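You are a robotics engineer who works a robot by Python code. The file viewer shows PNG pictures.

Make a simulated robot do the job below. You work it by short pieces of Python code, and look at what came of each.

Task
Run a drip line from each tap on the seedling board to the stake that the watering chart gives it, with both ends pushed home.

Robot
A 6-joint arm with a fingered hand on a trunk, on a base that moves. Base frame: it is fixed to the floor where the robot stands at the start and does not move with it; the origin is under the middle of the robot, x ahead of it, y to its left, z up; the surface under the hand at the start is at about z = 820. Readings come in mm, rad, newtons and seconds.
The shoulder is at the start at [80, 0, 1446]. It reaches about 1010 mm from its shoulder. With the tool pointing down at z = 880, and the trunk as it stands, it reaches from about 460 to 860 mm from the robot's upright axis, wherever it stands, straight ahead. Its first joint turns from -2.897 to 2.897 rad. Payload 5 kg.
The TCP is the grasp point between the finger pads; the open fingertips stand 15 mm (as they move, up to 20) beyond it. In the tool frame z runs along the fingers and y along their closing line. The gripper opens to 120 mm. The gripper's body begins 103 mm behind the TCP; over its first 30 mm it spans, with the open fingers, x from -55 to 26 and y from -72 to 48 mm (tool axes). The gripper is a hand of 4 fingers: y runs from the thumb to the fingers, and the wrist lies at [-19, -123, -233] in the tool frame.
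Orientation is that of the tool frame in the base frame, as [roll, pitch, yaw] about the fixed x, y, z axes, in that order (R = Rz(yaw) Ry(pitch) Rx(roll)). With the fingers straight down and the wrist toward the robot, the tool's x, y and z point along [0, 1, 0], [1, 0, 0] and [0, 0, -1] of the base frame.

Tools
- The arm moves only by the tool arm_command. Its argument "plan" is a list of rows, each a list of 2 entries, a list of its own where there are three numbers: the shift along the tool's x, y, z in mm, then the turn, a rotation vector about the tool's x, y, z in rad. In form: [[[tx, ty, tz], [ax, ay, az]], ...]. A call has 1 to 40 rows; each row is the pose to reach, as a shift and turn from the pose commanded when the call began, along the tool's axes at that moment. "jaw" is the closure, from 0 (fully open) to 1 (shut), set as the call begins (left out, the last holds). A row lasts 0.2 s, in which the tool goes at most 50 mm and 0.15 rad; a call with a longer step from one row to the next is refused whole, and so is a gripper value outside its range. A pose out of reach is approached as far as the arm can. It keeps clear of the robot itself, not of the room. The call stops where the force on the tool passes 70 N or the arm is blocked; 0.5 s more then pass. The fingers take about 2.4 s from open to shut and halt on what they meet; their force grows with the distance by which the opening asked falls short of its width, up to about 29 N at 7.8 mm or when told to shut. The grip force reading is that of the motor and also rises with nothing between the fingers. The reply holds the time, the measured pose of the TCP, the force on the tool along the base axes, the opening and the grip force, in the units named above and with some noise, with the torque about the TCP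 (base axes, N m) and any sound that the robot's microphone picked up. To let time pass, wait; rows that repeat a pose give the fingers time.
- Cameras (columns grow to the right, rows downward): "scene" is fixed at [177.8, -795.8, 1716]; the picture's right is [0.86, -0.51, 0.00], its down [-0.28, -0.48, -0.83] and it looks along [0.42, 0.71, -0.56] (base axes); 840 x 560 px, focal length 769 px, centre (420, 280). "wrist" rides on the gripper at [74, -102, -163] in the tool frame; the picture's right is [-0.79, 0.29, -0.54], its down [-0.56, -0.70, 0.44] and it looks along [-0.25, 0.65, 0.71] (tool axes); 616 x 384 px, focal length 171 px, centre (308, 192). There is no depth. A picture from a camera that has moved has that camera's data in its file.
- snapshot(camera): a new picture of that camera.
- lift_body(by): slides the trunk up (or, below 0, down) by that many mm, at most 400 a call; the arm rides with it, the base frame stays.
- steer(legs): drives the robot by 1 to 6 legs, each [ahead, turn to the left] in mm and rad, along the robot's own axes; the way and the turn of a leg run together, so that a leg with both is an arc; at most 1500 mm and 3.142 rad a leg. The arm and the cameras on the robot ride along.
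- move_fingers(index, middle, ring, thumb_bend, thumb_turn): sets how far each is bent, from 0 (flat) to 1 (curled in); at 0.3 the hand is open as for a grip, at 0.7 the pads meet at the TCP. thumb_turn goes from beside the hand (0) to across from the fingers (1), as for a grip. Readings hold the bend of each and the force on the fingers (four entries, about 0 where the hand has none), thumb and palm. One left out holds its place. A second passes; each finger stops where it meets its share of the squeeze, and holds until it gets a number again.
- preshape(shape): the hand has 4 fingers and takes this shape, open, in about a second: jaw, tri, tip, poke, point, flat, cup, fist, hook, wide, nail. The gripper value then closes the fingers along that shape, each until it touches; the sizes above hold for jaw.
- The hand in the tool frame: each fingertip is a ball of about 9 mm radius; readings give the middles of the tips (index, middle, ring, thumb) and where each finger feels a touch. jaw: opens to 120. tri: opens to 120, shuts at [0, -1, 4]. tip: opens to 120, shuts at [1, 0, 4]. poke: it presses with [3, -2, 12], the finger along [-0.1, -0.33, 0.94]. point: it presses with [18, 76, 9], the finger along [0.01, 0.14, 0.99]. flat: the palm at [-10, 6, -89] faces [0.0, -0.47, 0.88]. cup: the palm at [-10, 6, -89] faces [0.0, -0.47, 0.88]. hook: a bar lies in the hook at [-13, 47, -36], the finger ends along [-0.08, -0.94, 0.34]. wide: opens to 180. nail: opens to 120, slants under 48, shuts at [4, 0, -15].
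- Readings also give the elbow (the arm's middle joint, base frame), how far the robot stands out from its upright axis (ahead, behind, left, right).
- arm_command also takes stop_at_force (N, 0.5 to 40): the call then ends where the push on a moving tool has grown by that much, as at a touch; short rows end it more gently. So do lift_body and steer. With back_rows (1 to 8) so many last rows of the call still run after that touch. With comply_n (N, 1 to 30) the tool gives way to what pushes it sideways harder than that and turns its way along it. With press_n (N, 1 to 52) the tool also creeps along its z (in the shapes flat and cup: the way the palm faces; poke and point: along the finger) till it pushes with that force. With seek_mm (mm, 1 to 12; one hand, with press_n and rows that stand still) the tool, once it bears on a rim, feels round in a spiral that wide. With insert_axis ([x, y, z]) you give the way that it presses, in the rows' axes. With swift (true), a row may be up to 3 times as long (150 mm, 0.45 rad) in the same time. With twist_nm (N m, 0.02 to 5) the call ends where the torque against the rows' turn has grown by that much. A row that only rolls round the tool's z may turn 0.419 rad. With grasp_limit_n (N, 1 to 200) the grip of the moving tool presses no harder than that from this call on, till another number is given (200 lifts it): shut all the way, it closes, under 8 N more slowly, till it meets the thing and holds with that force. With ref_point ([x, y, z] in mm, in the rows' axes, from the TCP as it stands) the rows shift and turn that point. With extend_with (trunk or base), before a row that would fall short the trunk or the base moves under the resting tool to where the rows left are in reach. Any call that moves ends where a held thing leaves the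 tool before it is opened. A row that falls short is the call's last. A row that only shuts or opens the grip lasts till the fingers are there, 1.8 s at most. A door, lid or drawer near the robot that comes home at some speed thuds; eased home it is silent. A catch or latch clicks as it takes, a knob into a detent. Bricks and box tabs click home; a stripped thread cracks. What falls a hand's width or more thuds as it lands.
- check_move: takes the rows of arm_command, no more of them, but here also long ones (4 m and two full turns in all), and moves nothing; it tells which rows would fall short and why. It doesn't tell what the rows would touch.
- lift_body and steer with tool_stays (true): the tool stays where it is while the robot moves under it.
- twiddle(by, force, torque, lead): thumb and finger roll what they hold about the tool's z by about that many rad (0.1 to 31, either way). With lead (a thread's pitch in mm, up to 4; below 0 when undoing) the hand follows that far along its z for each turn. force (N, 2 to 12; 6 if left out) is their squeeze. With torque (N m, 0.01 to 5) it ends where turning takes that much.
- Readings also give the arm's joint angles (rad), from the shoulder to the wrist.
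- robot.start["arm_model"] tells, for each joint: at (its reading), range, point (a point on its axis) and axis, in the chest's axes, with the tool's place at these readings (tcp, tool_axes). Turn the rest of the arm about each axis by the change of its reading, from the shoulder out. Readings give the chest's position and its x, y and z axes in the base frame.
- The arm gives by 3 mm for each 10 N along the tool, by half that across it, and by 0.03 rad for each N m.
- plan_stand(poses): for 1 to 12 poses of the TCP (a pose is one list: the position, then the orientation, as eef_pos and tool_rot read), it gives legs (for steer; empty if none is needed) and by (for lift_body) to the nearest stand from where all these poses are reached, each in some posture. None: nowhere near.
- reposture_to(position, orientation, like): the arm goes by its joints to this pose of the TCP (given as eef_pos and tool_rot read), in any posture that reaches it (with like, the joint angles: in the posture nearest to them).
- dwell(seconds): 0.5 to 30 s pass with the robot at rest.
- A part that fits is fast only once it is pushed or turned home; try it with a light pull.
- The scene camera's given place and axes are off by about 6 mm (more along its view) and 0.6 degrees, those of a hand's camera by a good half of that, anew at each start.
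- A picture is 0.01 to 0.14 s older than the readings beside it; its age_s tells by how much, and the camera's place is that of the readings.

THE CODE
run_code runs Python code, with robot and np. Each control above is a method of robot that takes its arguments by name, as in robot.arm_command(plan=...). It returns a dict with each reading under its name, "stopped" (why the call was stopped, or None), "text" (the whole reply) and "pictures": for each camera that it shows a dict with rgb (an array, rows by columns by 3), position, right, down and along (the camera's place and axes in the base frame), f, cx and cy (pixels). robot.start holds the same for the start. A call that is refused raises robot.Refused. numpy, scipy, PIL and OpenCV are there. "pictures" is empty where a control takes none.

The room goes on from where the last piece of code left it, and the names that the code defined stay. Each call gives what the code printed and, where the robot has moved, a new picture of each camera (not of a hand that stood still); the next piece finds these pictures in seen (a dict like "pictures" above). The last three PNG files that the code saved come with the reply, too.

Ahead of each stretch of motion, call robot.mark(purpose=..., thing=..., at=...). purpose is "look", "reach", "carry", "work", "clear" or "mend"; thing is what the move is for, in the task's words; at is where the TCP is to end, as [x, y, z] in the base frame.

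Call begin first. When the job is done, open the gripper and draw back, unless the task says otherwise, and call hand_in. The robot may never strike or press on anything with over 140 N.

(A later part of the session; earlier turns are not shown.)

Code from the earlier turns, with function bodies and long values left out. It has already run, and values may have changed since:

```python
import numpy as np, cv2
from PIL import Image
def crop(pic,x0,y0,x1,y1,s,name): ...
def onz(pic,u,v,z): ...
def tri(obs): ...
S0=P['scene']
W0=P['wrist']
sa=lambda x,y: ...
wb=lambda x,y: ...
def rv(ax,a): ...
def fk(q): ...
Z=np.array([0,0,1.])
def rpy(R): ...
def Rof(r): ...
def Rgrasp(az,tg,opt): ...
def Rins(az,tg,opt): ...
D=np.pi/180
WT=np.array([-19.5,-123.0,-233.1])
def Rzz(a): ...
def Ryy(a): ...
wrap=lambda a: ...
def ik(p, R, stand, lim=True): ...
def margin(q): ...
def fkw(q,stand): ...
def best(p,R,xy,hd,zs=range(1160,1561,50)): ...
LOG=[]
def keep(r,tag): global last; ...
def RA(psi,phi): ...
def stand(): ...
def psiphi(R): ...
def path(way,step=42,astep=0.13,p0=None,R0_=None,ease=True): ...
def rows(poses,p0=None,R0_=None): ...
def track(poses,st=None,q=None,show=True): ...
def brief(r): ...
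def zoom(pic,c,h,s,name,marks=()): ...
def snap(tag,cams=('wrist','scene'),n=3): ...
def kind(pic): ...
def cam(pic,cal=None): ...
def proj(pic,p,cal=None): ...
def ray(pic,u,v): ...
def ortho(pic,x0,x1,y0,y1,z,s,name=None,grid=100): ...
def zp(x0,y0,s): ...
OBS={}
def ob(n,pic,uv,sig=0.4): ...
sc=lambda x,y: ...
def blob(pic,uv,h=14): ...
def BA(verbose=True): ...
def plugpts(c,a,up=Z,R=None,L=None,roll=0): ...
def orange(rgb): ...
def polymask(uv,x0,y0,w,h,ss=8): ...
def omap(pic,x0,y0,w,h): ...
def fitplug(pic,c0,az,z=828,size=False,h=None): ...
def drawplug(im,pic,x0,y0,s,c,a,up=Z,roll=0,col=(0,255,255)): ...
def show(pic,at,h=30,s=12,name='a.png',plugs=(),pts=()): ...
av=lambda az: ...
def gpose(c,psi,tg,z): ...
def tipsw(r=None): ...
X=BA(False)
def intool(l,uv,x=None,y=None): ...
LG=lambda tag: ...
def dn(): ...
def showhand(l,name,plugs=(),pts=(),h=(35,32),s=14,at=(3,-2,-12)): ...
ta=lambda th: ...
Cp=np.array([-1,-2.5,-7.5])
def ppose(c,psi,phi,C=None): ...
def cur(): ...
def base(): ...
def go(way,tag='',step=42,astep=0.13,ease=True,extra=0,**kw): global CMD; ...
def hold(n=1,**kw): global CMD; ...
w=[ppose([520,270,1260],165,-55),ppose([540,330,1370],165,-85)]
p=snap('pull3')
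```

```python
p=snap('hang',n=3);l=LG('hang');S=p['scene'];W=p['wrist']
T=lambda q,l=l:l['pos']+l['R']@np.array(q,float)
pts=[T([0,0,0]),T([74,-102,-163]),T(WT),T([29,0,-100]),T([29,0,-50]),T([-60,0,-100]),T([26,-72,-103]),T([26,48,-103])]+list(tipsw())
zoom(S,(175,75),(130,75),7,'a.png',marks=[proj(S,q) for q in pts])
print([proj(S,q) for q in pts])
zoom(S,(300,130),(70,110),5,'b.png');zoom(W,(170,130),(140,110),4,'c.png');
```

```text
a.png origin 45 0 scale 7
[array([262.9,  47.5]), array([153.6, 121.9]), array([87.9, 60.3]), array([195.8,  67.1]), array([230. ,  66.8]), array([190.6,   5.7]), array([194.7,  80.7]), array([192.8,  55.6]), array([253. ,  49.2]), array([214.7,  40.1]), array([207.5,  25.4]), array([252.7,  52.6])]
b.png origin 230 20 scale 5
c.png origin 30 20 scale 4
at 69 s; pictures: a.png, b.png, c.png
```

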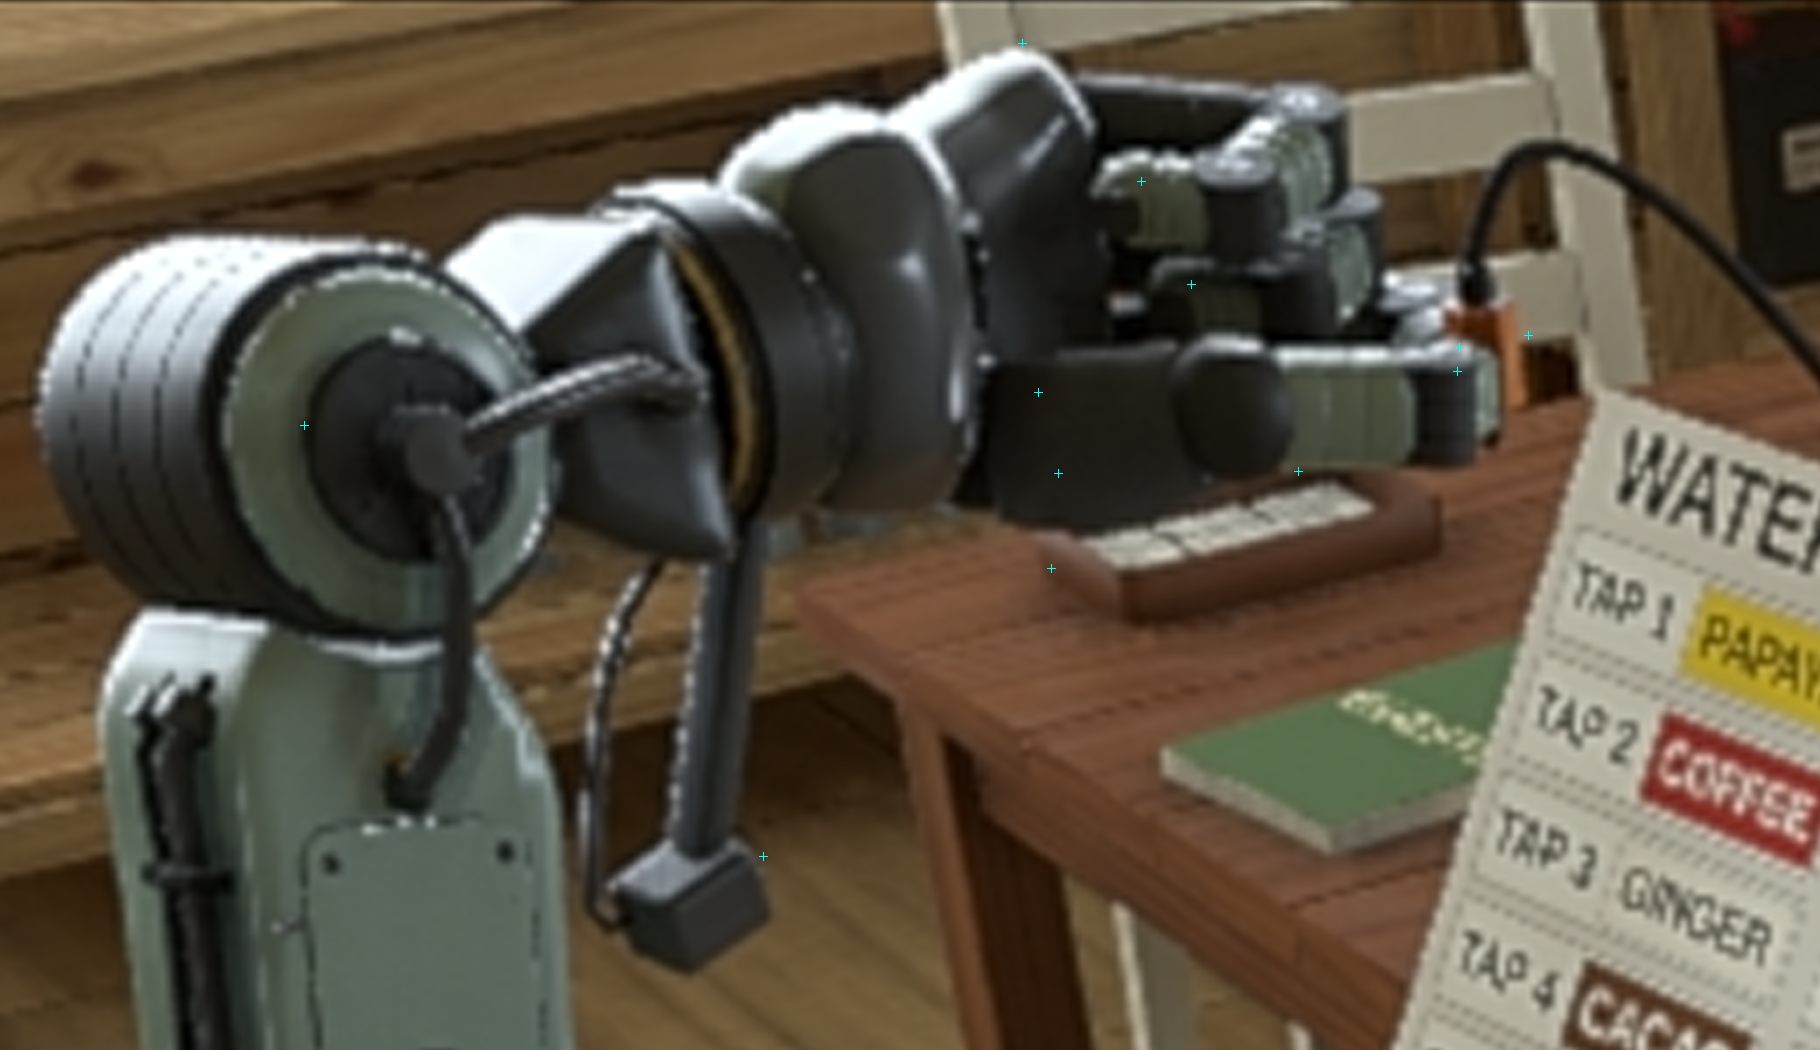

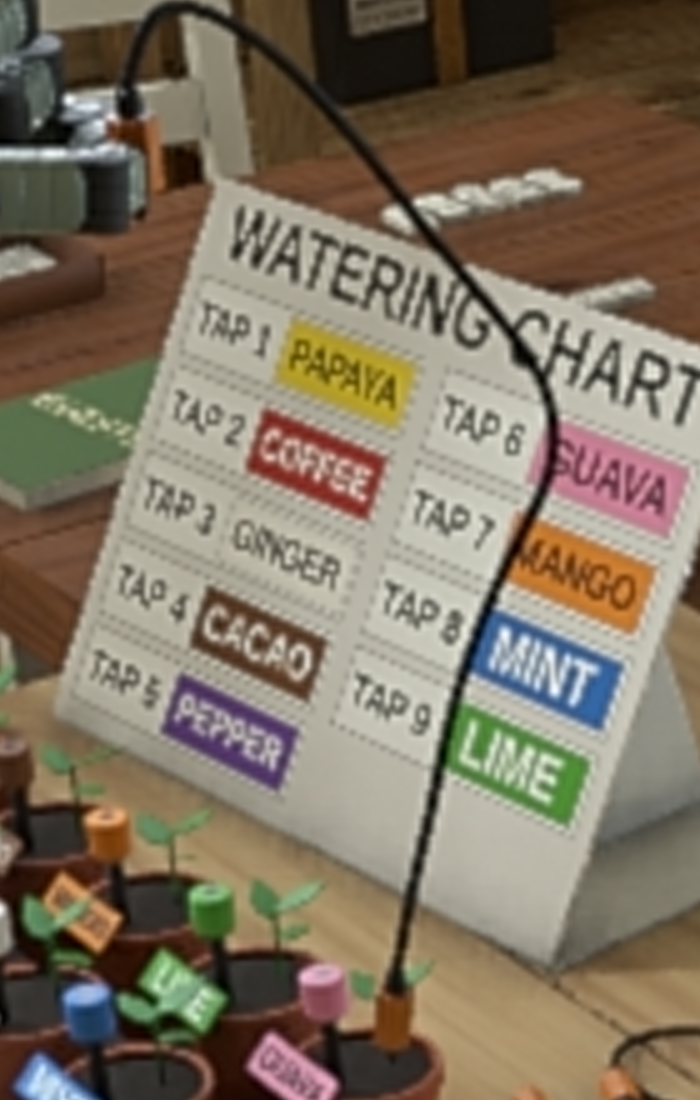

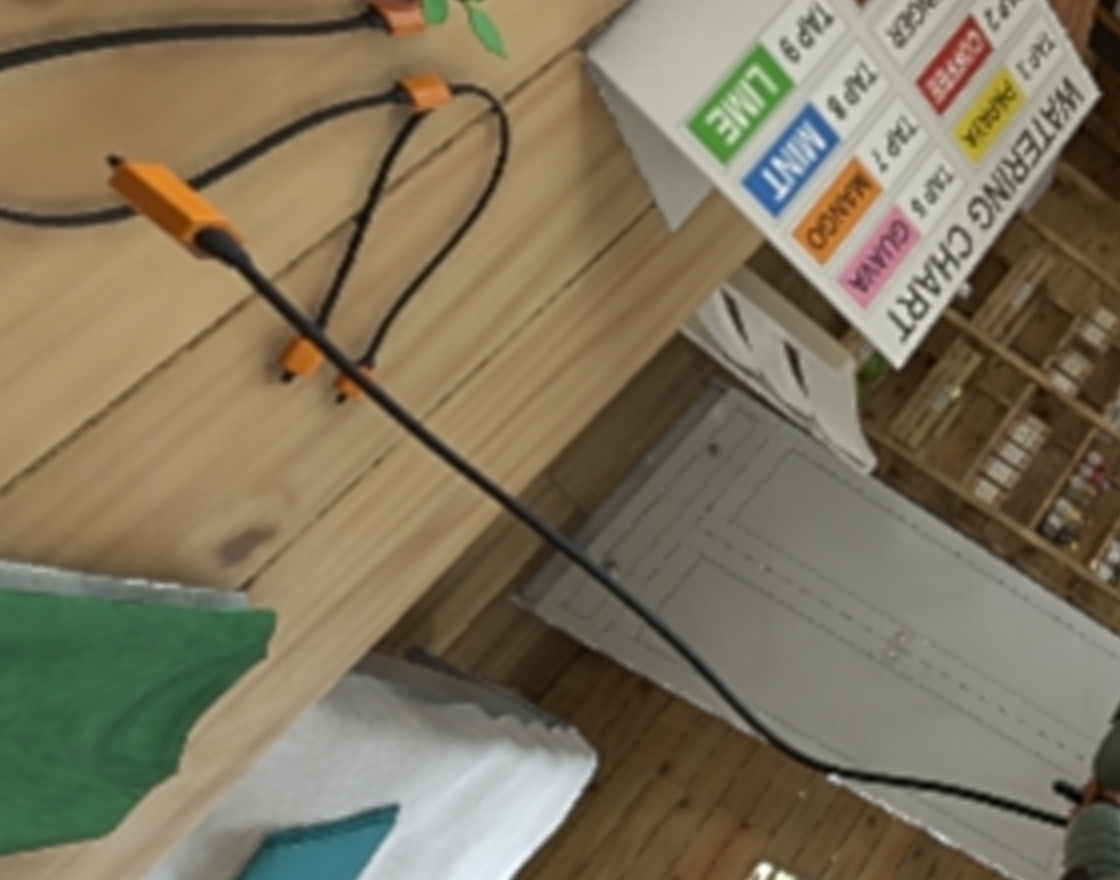

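```python
eu=X['tap9']-X['tap1'];eu[2]=0;eu/=np.linalg.norm(eu);ev=np.array([-eu[1],eu[0],0]);print(np.round(eu,4).tolist(),np.round(ev,4).tolist(),X['lab_fr'],X['lab_br'])
def patch(pic,c,e1,e2,h1,h2,s=2):
    a=(np.arange(int(2*h1*s)+1)/s-h1);b=(np.arange(int(2*h2*s)+1)/s-h2)
    Pw=np.array(c)+a[None,:,None]*e1+b[:,None,None]*e2
    uv=proj(pic,Pw);o,R=cam(pic)
    if ((Pw-o)@R[:,2]).min()<20: return None
    H,Wd=pic['rgb'].shape[:2]
    if uv.min()<0 or uv[...,0].max()>Wd-1 or uv[...,1].max()>H-1: return None
    return cv2.remap(pic['rgb'],uv[...,0].astype(np.float32),uv[...,1].astype(np.float32),cv2.INTER_CUBIC)
labc=(X['lab_fr']+X['lab_br'])/2
VW=[l for l in LOG if 'wrist' in l['pics']]
ims=[]
for l in VW:
    pp=patch(l['pics']['wrist'],labc-eu*180,eu,-ev,205,25,2)
    if pp is None: pp=patch(l['pics']['wrist'],labc-eu*150,eu,-ev,175,25,2)
    if pp is None: continue
    pp=np.ascontiguousarray(np.pad(pp,((0,0),(821-pp.shape[1],0),(0,0))));cv2.putText(pp,l['tag'],(2,12),0,0.5,(255,0,0),1);ims.append(pp)
print(len(ims))
if len(ims)%2: ims.append(ims[0]*0)
Image.fromarray(np.hstack([np.vstack(ims[:len(ims)//2]),np.vstack(ims[len(ims)//2:])])).save('a.png')
```

```text
[0.1415, -0.9899, 0.0] [0.9899, 0.1415, 0.0] [453.4 509.2 839.1] [478.7 516.1 837.8]
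29
at 69 s; pictures: a.png
```

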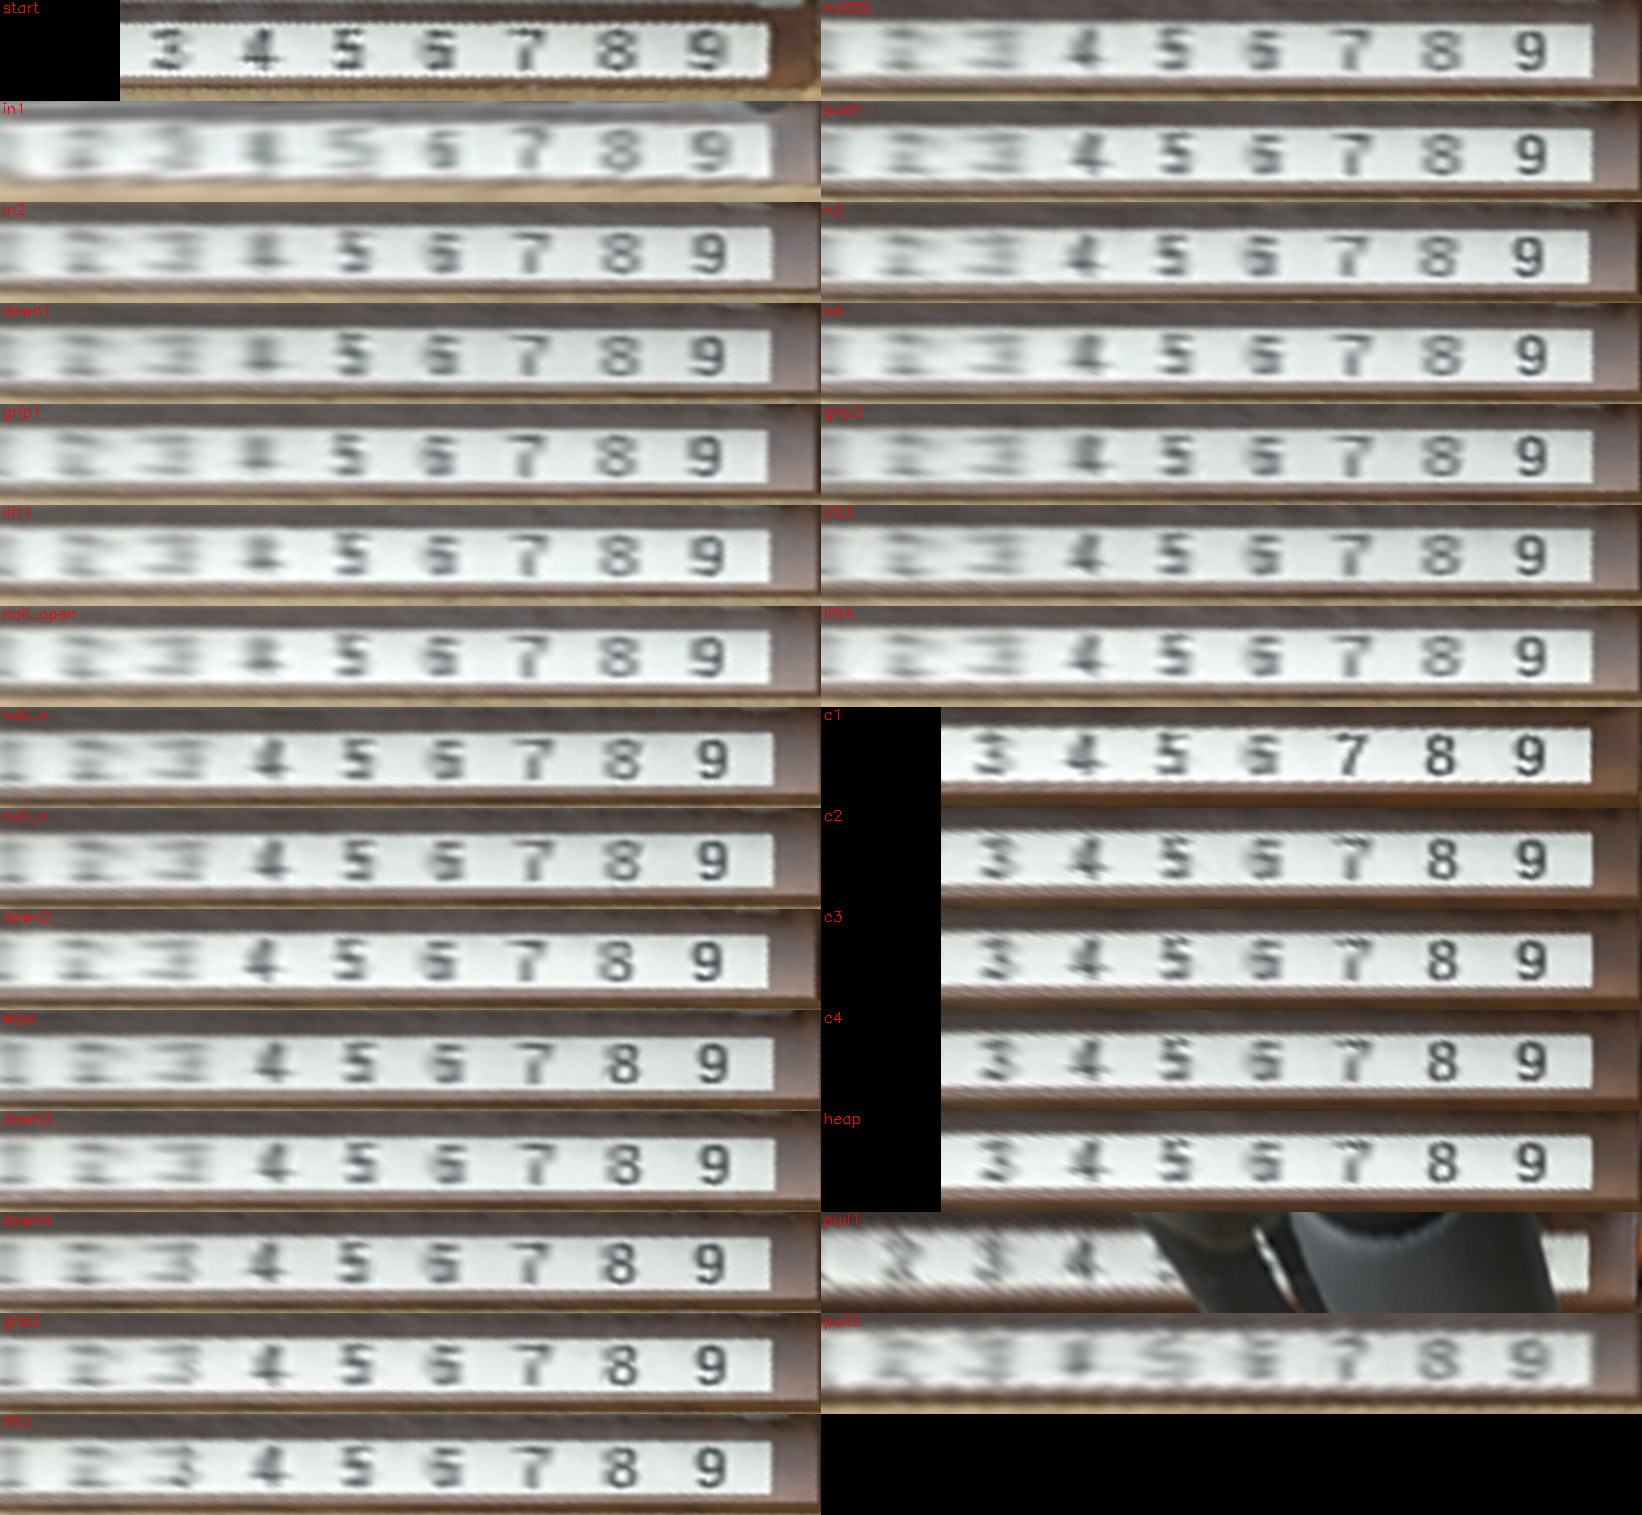

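```python
def match(pic,ref,c,e1,e2,h=16,m=6,s=3):
    A=patch(ref,c,e1,e2,h,h,s);B=patch(pic,c,e1,e2,h+m,h+m,s)
    if A is None or B is None: return None
    g=lambda x:cv2.GaussianBlur(cv2.cvtColor(x,cv2.COLOR_RGB2GRAY).astype(np.float32),(0,0),s*0.9)
    Rr=cv2.matchTemplate(g(B),g(A),cv2.TM_CCOEFF_NORMED);j,i=np.unravel_index(Rr.argmax(),Rr.shape)
    if Rr.max()<0.85 or min(i,j)==0 or max(i,j)==Rr.shape[0]-1: return None
    sub=lambda a,b,c_:0.5*(a-c_)/(a-2*b+c_)
    di=i+sub(*Rr[j,i-1:i+2])-m*s;dj=j+sub(*Rr[j-1:j+2,i])-m*s
    return proj(pic,np.array(c)+di/s*e1+dj/s*e2),Rr.max(),np.array([di,dj])/s
ref=LG('c1')['pics']['wrist']
DIG={k:labc-eu*(29+44.7*(9-k)) for k in range(3,10)}
cnt=0
for k,c_ in DIG.items():
    OBS.pop(f'd{k}',None);ob(f'd{k}',ref,proj(ref,c_),0.7)
    for pic in [LG(t_)['pics']['wrist'] for t_ in('start','in1','in2','down1','nail_open','nail_n','down2','wipe','down4','nail50','push','n4','lift4','c2','c4','pull1','pull2')]+[S0]:
        m_=match(pic,ref,c_,eu,-ev)
        if m_: ob(f'd{k}',pic,m_[0],0.9 if pic is not S0 else 0.5);cnt+=1
print(cnt);X=BA(False)
for k in X:
    if k[0]!='h' and k[0]!='f': print(k,X[k],end='; ')
zoom(ref,(290,110),(75,105),6,'a.png',marks=[proj(ref,X[k]) for k in X if k[0] not in 'hf']);
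W_=LG('c4')['pics']['wrist'];zoom(W_,(300,100),(80,100),6,'b.png',marks=[proj(W_,X[k]) for k in X if k[0] not in 'hf']);
```

```text
118
cal [0.8, 2.01, -5.69, -0.14, 0.3, -0.61, -4.7, -0.56, -2.17, 0.13, -1.45, 0.59] sd [0.56, 0.63, 0.48, 0.13, 0.14, 0.2, 3.66, 3.42, 4.48, 0.22, 0.24, 0.27] rms 0.4225288252585168
tap1 [445.2 904.2 881.4]; tap2 [451.7 862.3 880.6]; tap3 [458.3 817.1 881.1]; tap4 [464.2 771.7 881.2]; tap5 [470.5 726.5 881.8]; tap6 [476.8 682.7 881.5]; tap7 [483.3 638.6 881.4]; tap8 [489.7 593.6 881.5]; tap9 [495.9 549.5 881.3]; papaya [519.2 878.6 945. ]; pepper [532.2 783.8 945. ]; ginger [545.6 690.3 945.2]; mint [558.7 596.1 945. ]; coffee [596.  937.6 944.2]; cacao [608.9 841.8 945.7]; mango [622.8 749.1 945.1]; lime [635.9 655.6 944.7]; guava [649.9 561.7 944.3]; lab_fr [453.9 509.7 840.8]; lab_br [479.3 516.7 839.5]; d3 [423.2 809.3 838. ]; d4 [429.3 764.4 838.7]; d5 [435.6 720.3 838.4]; d6 [441.9 675.9 838.6]; d7 [448.2 631.5 838.7]; d8 [454.5 587.1 838.7]; d9 [460.9 542.8 838.7]; a.png origin 215 5 scale 6
b.png origin 220 0 scale 6
at 69 s; pictures: a.png, b.png
```

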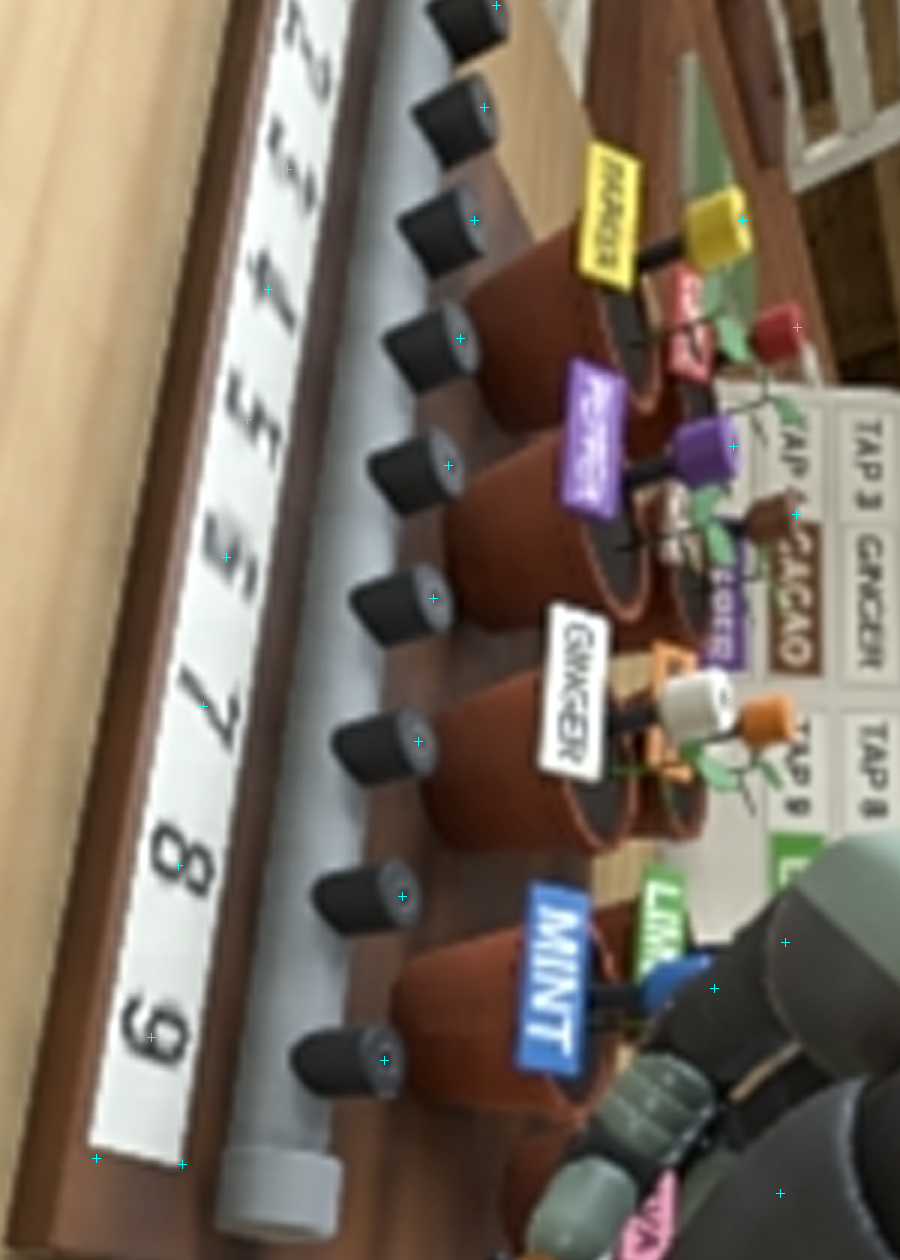

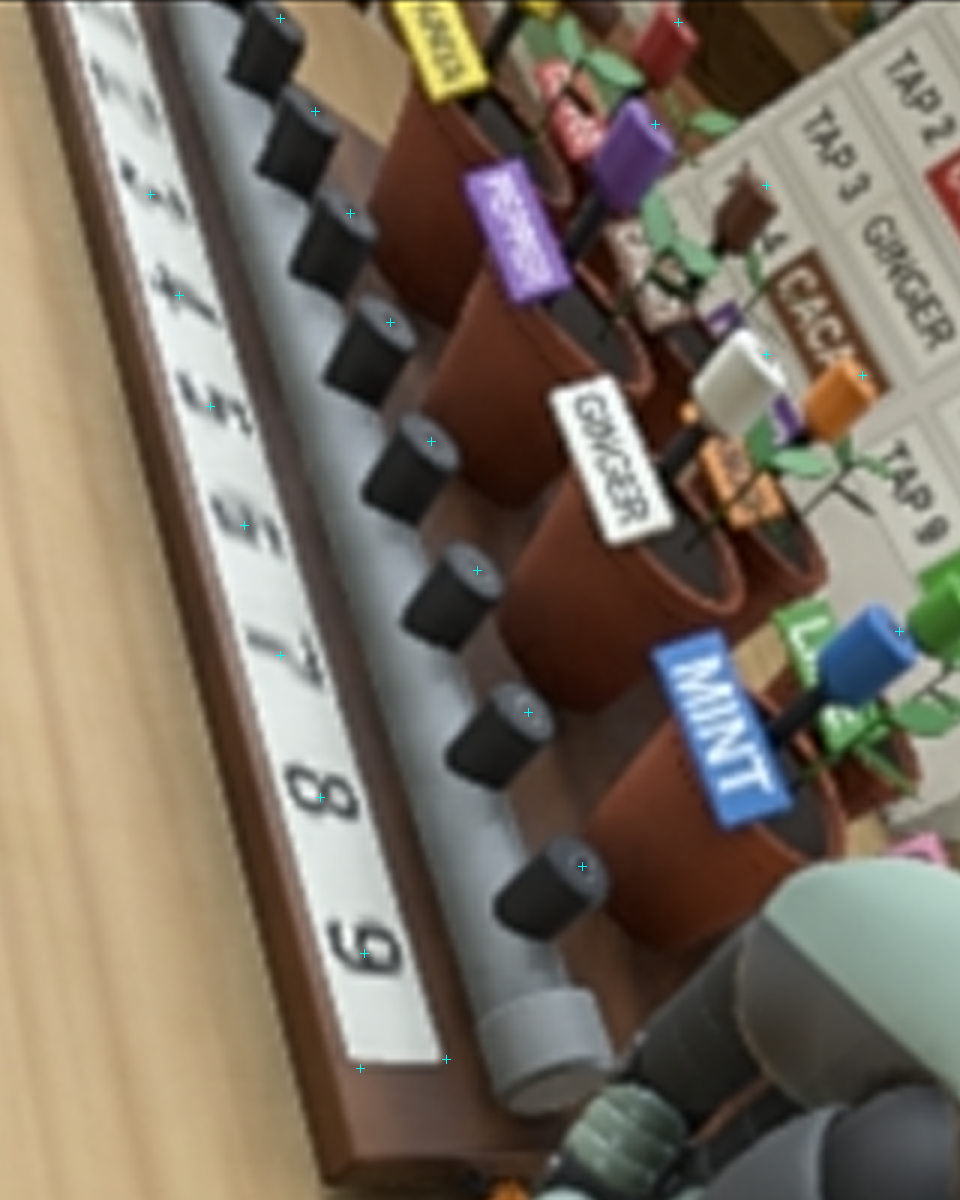

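```python
t=zp(215,5,6)
for k,a in {'tap9':(382,1062),'tap8':(399,894),'tap7':(416,742),'tap6':(432,598),'tap5':(447,467),'tap4':(459,340),'tap3':(470,222),'tap2':(481,108),'ginger':(723,697),'pepper':(730,446),'papaya':(740,220)}.items(): ob(k,ref,t(*a),0.5)
t=zp(220,0,6)
for k,a in {'tap9':(581,870),'tap8':(526,713),'tap7':(476,573),'tap6':(430,444),'tap5':(386,324),'tap4':(347,215),'mint':(896,631),'ginger':(765,358),'pepper':(654,127),'mango':(862,378),'coffee':(677,23)}.items(): ob(k,W_,t(*a),0.5)
for k in('lab_fr','lab_br','h180R','h180L'): OBS.pop(k,None)
X=BA(False)
def rowfit(names):
    Pp=np.array([X[n] for n in names]);i=np.arange(len(names))
    A=np.c_[np.ones(len(i)),i];co=np.linalg.lstsq(A,Pp,rcond=None)[0];F=A@co;F[:,2]=Pp[:,2].mean()
    print('pitch',np.linalg.norm(co[1,:2]),'az',np.arctan2(co[1,1],co[1,0])/D,'res',np.abs(Pp-F).max(0));return dict(zip(names,F))
SK={**rowfit([f'tap{i}' for i in range(1,10)]),**rowfit(['papaya','pepper','ginger','mint']),**rowfit(['coffee','cacao','mango','lime','guava'])}
eu=SK['tap9']-SK['tap1'];eu/=np.linalg.norm(eu);ev=np.array([-eu[1],eu[0],0])
uvz=lambda p:np.array([(p-SK['tap9'])@eu,(p-SK['tap9'])@ev,p[2]])
for k in SK: print(k,SK[k],uvz(SK[k]))
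ortho(LG('pull2')['pics']['wrist'],330,760,200,800,819.5,1.8,'a.png',50);
ortho(W0,300,760,400,1200,819.5,1.6,'b.png',50);
l=LG('hang');t=zp(272,188,10)
print(intool(LG('pull3'),t(224,282),y=-2.6))
print(tri([(l['pics']['scene'],*zp(230,20,5)(394,1020)),(l['pics']['wrist'],*zp(30,20,4)(172,207))]))
```

```text
cal [0.81, 1.78, -5.67, -0.24, 0.36, -0.51, -7.44, -0.77, -3.19, 0.06, -1.28, 0.76] sd [0.52, 0.54, 0.44, 0.13, 0.11, 0.13, 4.03, 3.41, 4.66, 0.22, 0.26, 0.24] rms 0.3998476320476608
pitch 45.0286832451773 az -82.01516923757973 res [0.4 1.4 0.8]
pitch 95.07146157419434 az -82.11261271405392 res [0.2 0.4 0.1]
pitch 94.92987450818977 az -81.96967601086956 res [0.3 1.1 0.8]
tap1 [446.  905.9 880.8] [-360.2    0.   880.8]
tap2 [452.3 861.3 880.8] [-315.2    0.   880.8]
tap3 [458.5 816.7 880.8] [-270.2   -0.   880.8]
tap4 [464.8 772.2 880.8] [-225.1    0.   880.8]
tap5 [471.  727.6 880.8] [-180.1    0.   880.8]
tap6 [477.3 683.  880.8] [-135.1   -0.   880.8]
tap7 [483.5 638.4 880.8] [-90.1   0.  880.8]
tap8 [489.8 593.8 880.8] [-45.   -0.  880.8]
tap9 [496.1 549.2 880.8] [  0.    0.  880.8]
papaya [519.9 878.7 944.6] [-323.    69.4  944.6]
pepper [532.9 784.5 944.6] [-227.9   69.2  944.6]
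ginger [546.  690.3 944.6] [-132.8   69.   944.6]
mint [559.  596.1 944.6] [-37.7  68.9 944.6]
coffee [596.8 937.1 944.4] [-370.2  153.6  944.4]
cacao [610.  843.1 944.4] [-275.2  153.7  944.4]
mango [623.3 749.1 944.4] [-180.3  153.8  944.4]
lime [636.6 655.1 944.4] [-85.4 153.8 944.4]
guava [649.8 561.1 944.4] [  9.6 153.9 944.4]
[19.  -2.6 -8. ]
(array([ 605.4,  364.7, 1030.9]), [array([ 0.5, -0.6]), array([-1.8, -1.3])])
at 69 s; pictures: a.png, b.png
```

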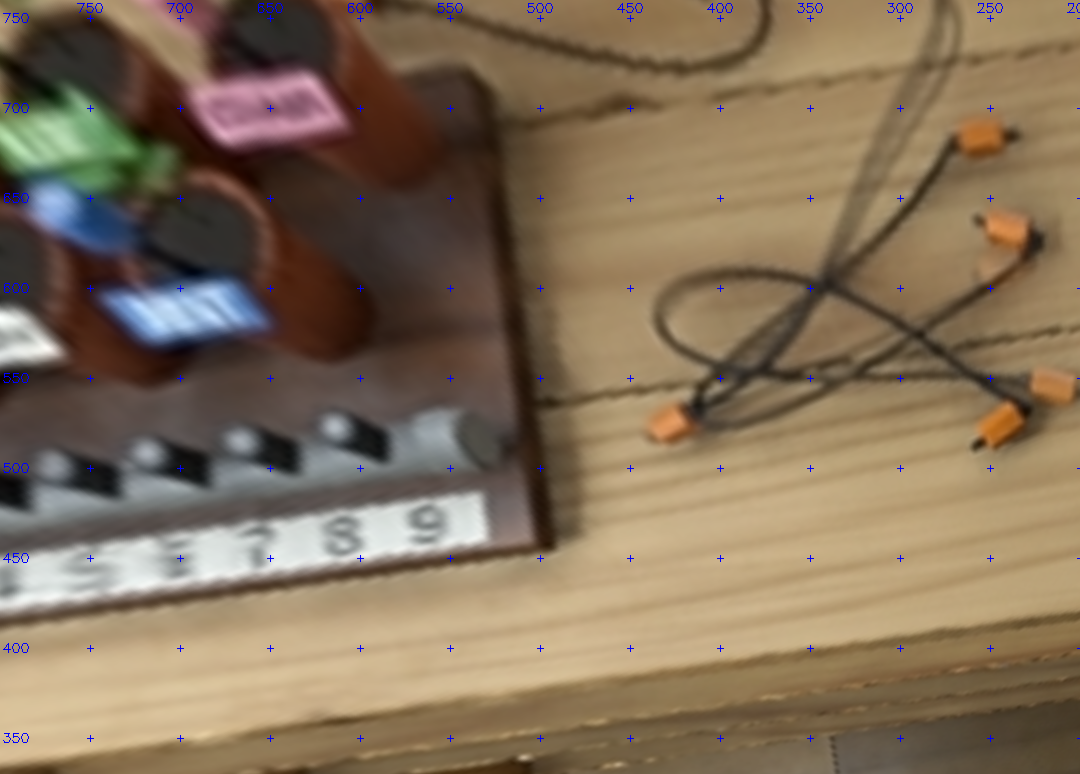

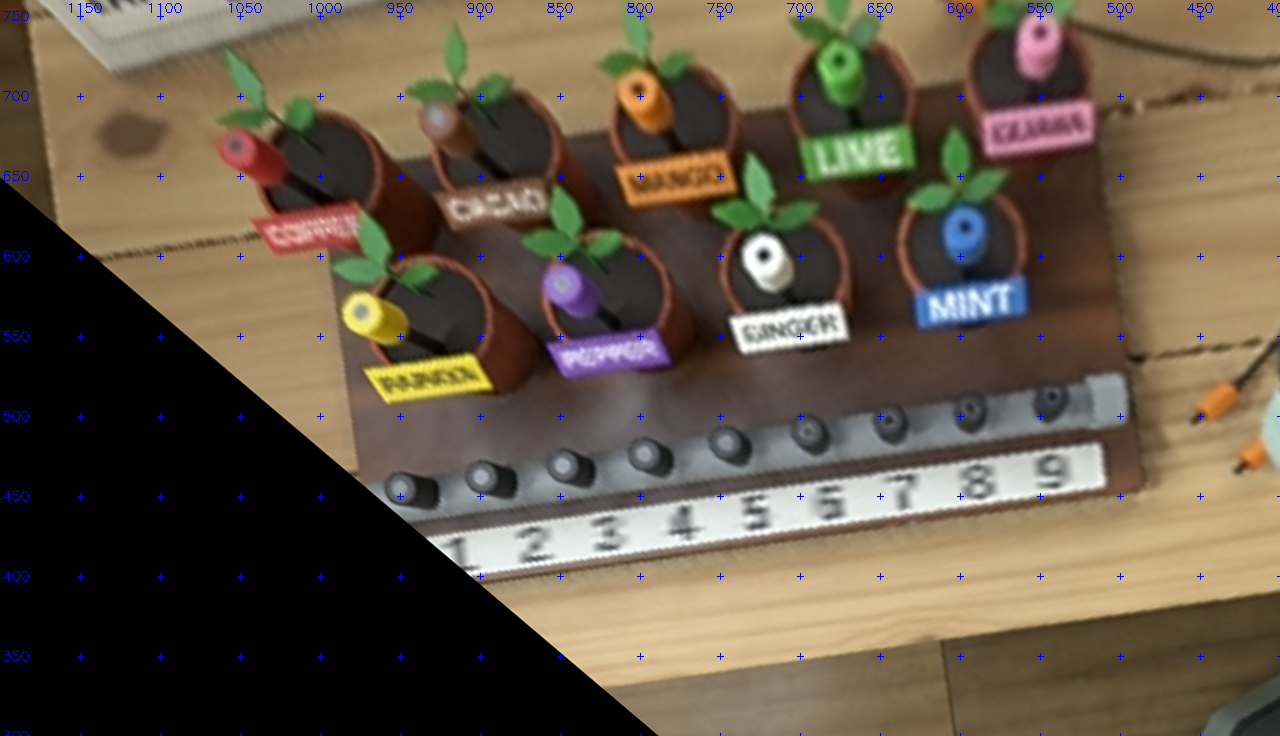

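```python
def B(u,v,z): return SK['tap9']*[1,1,0]+eu*u+ev*v+Z*z
Cp=np.array([0,-2.6,-8.0])
robot.mark(purpose='carry',thing='drip line to tap 9',at=[496,549,892])
w=[ppose([420,420,1340],190,-87),ppose(B(30,-230,1260),215,-88),ppose(B(20,-225,1040),215,-88)]
ps=path(w,30,0.1,*base());track(ps);print(robot.check_move(plan=rows(ps,*base()))['text'])
w2=[ppose(B(10,-120,980),200,-88),ppose(B(0,0,935),173,-88),ppose(B(0,0,891),173,-88)]
ps2=path(w+w2,48,0.14,*base());track(ps2);print(robot.check_move(plan=rows(ps2,*base()))['text'])
```

```text
rows 20 margin 0.01 maxjump 0.11 elbow z 1037 wrist z 1067 end q [-1.28, -0.24, 0.0, 2.0, -0.11, -0.22, -1.44]
every row is in reach
fingertips at the last pose, as now bent (base frame): [[265.0, 504.0, 1034.0], [227.0, 462.0, 1053.0], [222.0, 457.0, 1075.0], [278.0, 482.0, 1036.0]]
rows 20 margin 0.01 maxjump 0.54 elbow z 1037 wrist z 918 end q [-1.2, 0.39, 0.0, 0.78, -1.99, -0.75, 0.59]
every row is in reach
fingertips at the last pose, as now bent (base frame): [[492.0, 562.0, 885.0], [436.0, 556.0, 904.0], [429.0, 556.0, 927.0], [487.0, 536.0, 887.0]]
at 69 s; pictures: scene, wrist
```

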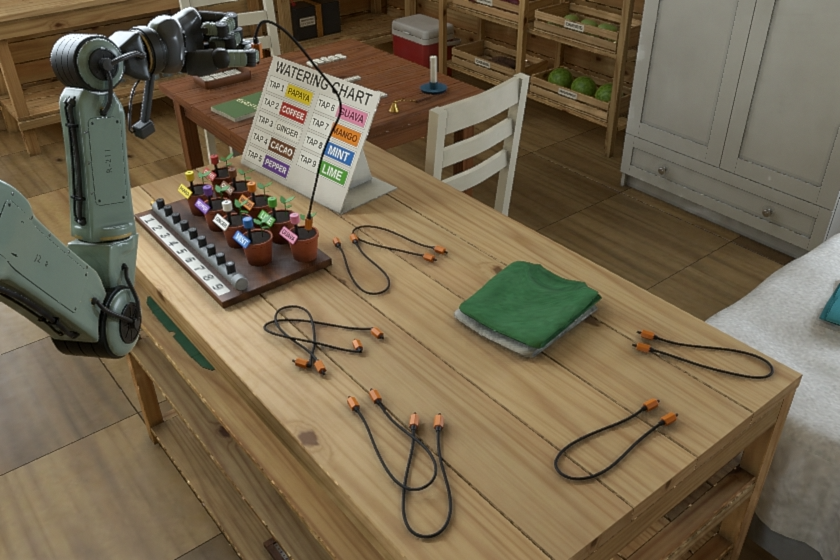

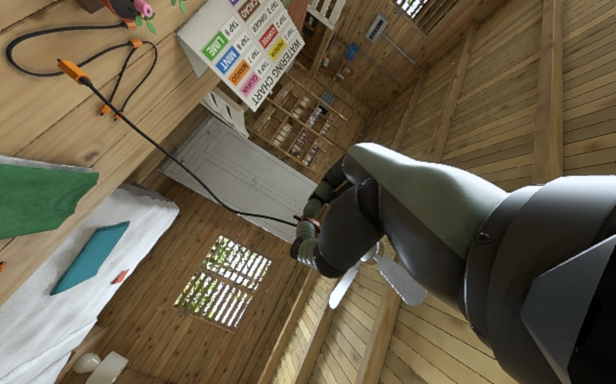

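```python
w=[ppose([430,400,1270],182,-87),ppose(B(30,-235,1215),196,-88),ppose(B(10,-230,1060),196,-88)]
w2=[ppose(B(5,-120,980),188,-88),ppose(B(0,0,935),173,-88),ppose(B(0,0,891),173,-88)]
track(path(w+w2,30,0.1,*base()))
r=go(w,'',step=28,astep=0.1)
r=keep(robot.dwell(seconds=0.5),'')
p=snap('front1',n=1)
```

```text
rows 29 margin 0.12 maxjump 0.17 elbow z 1037 wrist z 918 end q [-1.2, 0.39, 0.0, 0.78, -1.99, -0.75, 0.59]
rows 20 margin 0.12 maxjump 0.11 elbow z 1037 wrist z 1087 end q [-1.55, -0.11, 0.0, 1.95, -1.19, -0.68, -0.44]
t 73.4 pos [ 276.5  511.3 1061.1] psi,phi 195.8 -88.0 F [-0.8, 0.3, -0.7] T [0.0, -0.01, 0.02] w 4.3 gf 13.2 ff [11.4, 0.1, 0.0, 0.0, 12.5, 0.0] stopped None
  tips [6.5, 10.2, -13.9] [3.0, -15.8, -16.6] q [-1.548, -0.117, 0.0, 1.946, -1.194, -0.681, -0.429] chest z 1445.7
  | touch: [[3.4, 4.6, -9.1], -, -, [4.6, -10.1, -9.2]]
  | joints allow a turn about the tool's z of: [2.618, -2.618]
  err [-0.1 -0.7  1.4] [ 0.2 -0.   0.3]
at 74 s; pictures: scene, wrist
```

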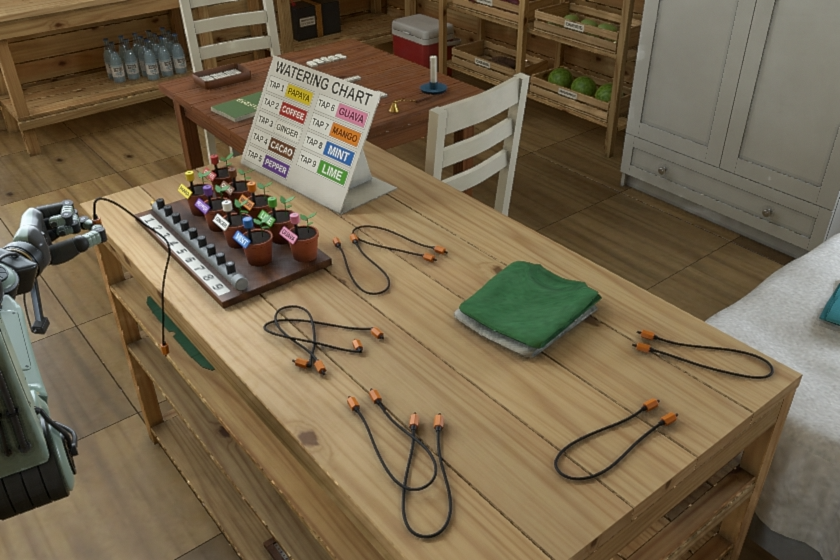

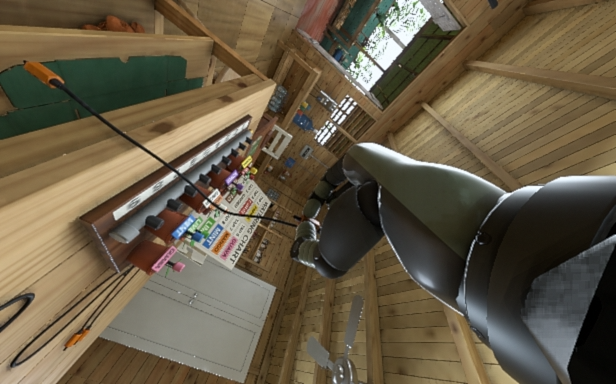

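```python
p=snap('front1',n=2);S=p['scene'];W=p['wrist']
def curve3(S,W,ptsS,ptsW):
    # match two pixel polylines along epipolar lines
    ptsW=np.array(ptsW,float);dw=np.concatenate([np.linspace(ptsW[i],ptsW[i+1],40) for i in range(len(ptsW)-1)]);out=[]
    for q in ptsS:
        c=[(lambda t:(np.abs(t[1][0]).sum()+np.abs(t[1][1]).sum(),t[0]))(tri([(S,*q),(W,*w)])) for w in dw];b=min(c,key=lambda x:x[0]);out.append(b[1]);print(q,uvz(b[1]),round(b[0],1))
    return out
curve3(S,W,[(165,349),(164,300),(168,250),(150,230),(125,209)],[(38,71),(75,96),(130,137),(180,178),(215,205),(235,214),(290,223)])
zoom(S,(165,370),(70,110),4.5,'a.png');zoom(W,(140,90),(140,90),4.5,'b.png');
```

```text
(165, 349) [ -29.1 -159.8  720. ] 0.0
(164, 300) [ -25.8 -139.1  837.3] 0.5
(168, 250) [ -22.6 -110.2  944.6] 0.4
(150, 230) [ -17.2 -136.4 1001.3] 0.2
(125, 209) [ -20.4 -170.5 1056.5] 0.4
a.png origin 95 260 scale 4.5
b.png origin 0 0 scale 4.5
at 77 s; pictures: a.png, b.png
```

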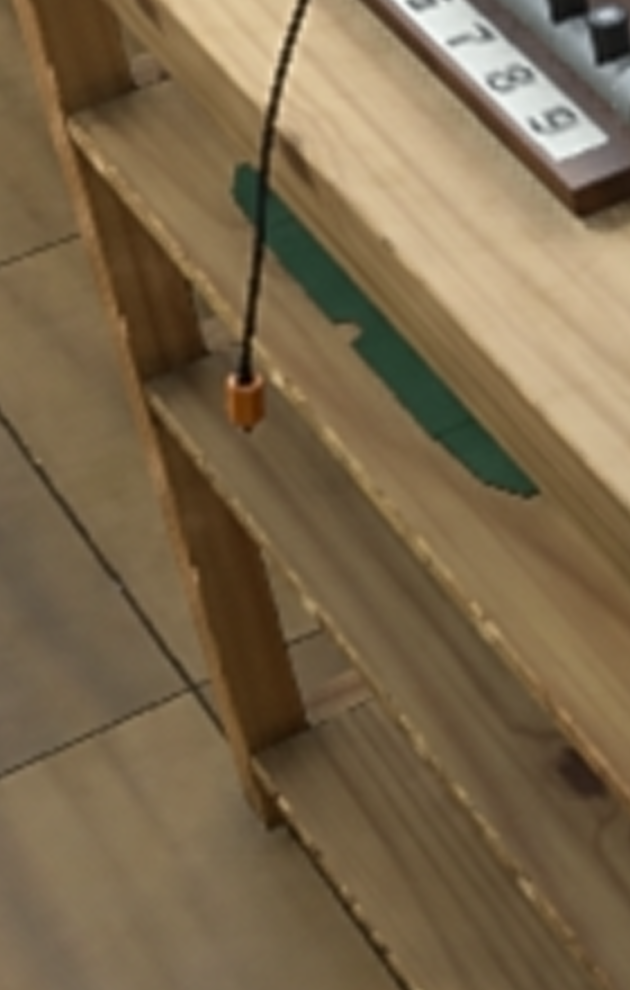

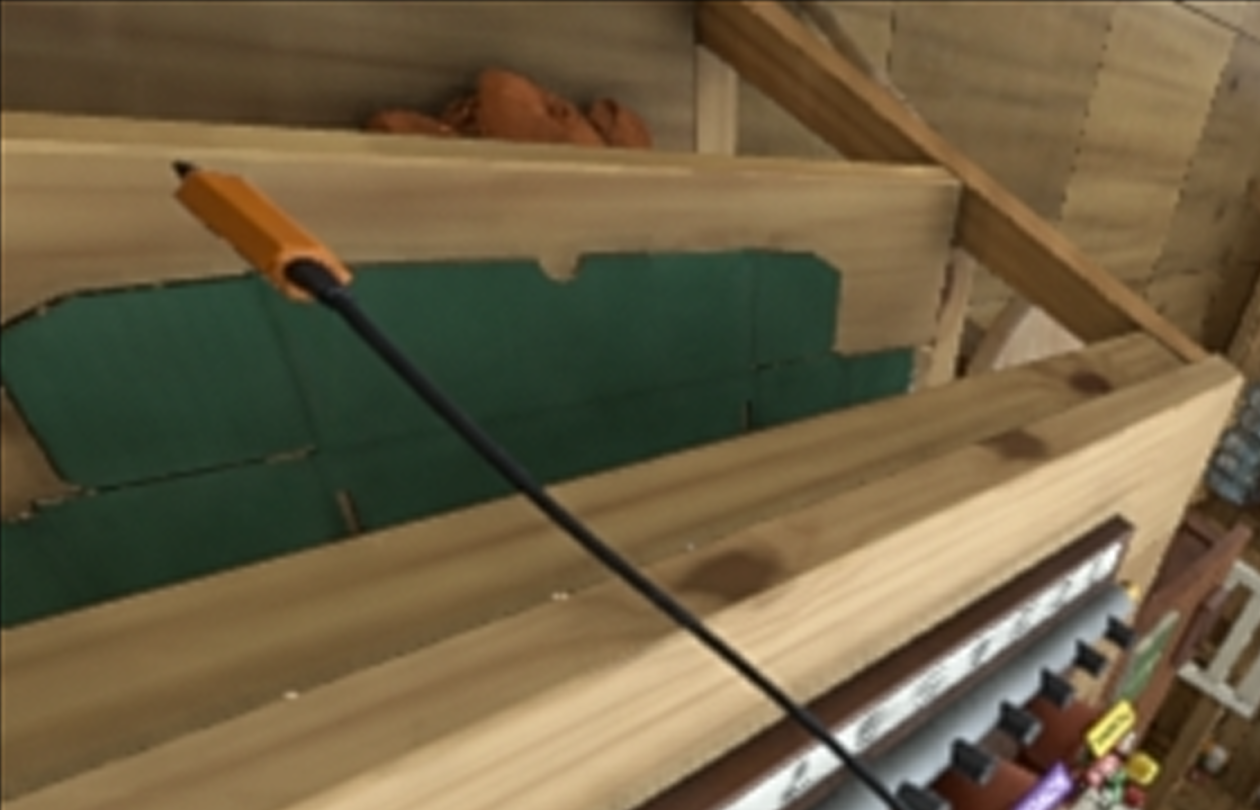

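```python
ts=zp(95,260,4.5);tw=zp(0,0,4.5)
for n,a,b in[('shelf corner',(72,120),(962,182)),('notch',(350,322),(560,280)),('knot',(297,168),(730,572))]:
    q,e=tri([(S,*ts(*a)),(W,*tw(*b))]);print(n,uvz(q),e)
def onv(pic,uv,v):
    o,d=ray(pic,*uv);return o+d*((B(0,v,0)-o)@ev)/(d@ev)
for b in[(400,710),(400,655),(400,525)]: print('edge',uvz(onv(W,tw(*b),-127)),uvz(onv(W,tw(*b),-110)))
print(uvz(onz(W,*tw(500,700),819.5)),uvz(onz(W,*tw(1000,485),819.5)))
```

```text
shelf corner [-540.2 -121.1  595.4] [array([-0.7, -0.9]), array([-1.1, -0.4])]
notch [-230.6  -79.2  608.2] [array([ 0.1, -0.2]), array([-0.4, -0.3])]
knot [ -86.5 -127.3  808.4] [array([-0.2, -0.8]), array([-1.4, -0.5])]
edge [  15.2 -127.   810.3] [   6.9 -110.   797.7]
edge [   1.8 -127.   796.1] [  -7.4 -110.   782.5]
edge [ -33.9 -127.   758.4] [ -45.5 -110.   742.3]
[  -0.2 -128.1  819.5] [-240.5 -123.6  819.5]
at 77 s; pictures: none, as the robot has not moved
```

```python
w=[ppose(B(-75,-205,1040),196,-88),ppose(B(-65,-140,1010),192,-88),ppose(B(-5,-45,965),180,-88),ppose(B(0,0,930),173,-88)]
r=go(w,'',step=22,astep=0.1,extra=1)
p=snap('ab9',n=2);S=p['scene'];W=p['wrist']
zoom(S,(195,300),(100,120),4.5,'a.png');
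tipT=np.array([19,-2.6,-8.0]);l=LG('ab9');tw_=l['pos']+l['R']@tipT;print(uvz(tw_))
show(W,(tw_+SK['tap9'])/2,(45,35),12,'b.png',[(l['pos']+l['R']@Cp,l['R'][:,0],l['R'][:,1],np.pi/2)],[SK['tap9'],SK['tap8'],SK['tap7']]);
```

```text
rows 18 margin 0.65 maxjump 0.12 elbow z 1037 wrist z 957 end q [-1.2, 0.33, 0.0, 1.01, -1.81, -0.7, 0.35]
t 81.3 pos [504.1 549.4 930.8] psi,phi 173.1 -88.1 F [0.6, -0.1, -1.3] T [-0.06, -0.02, 0.02] w 4.1 gf 12.8 ff [13.9, 0.0, 0.0, 0.0, 13.9, 0.0] stopped None
  tips [7.3, 9.5, -15.1] [4.0, -16.6, -16.6] q [-1.196, 0.328, 0.0, 1.005, -1.826, -0.696, 0.368] chest z 1445.7
  | touch: [[4.7, 4.5, -10.0], -, -, [6.0, -8.5, -9.0]]
  | joints allow a turn about the tool's z of: [0.524, -1.571]
  err [-0.2 -1.4  1.1] [-0.1 -0.1  0.3]
a.png origin 95 180 scale 4.5
[  1.1  -1.  912.1]
b.png origin 240 173 scale 12
at 82 s; pictures: scene, wrist, a.png, b.png
```

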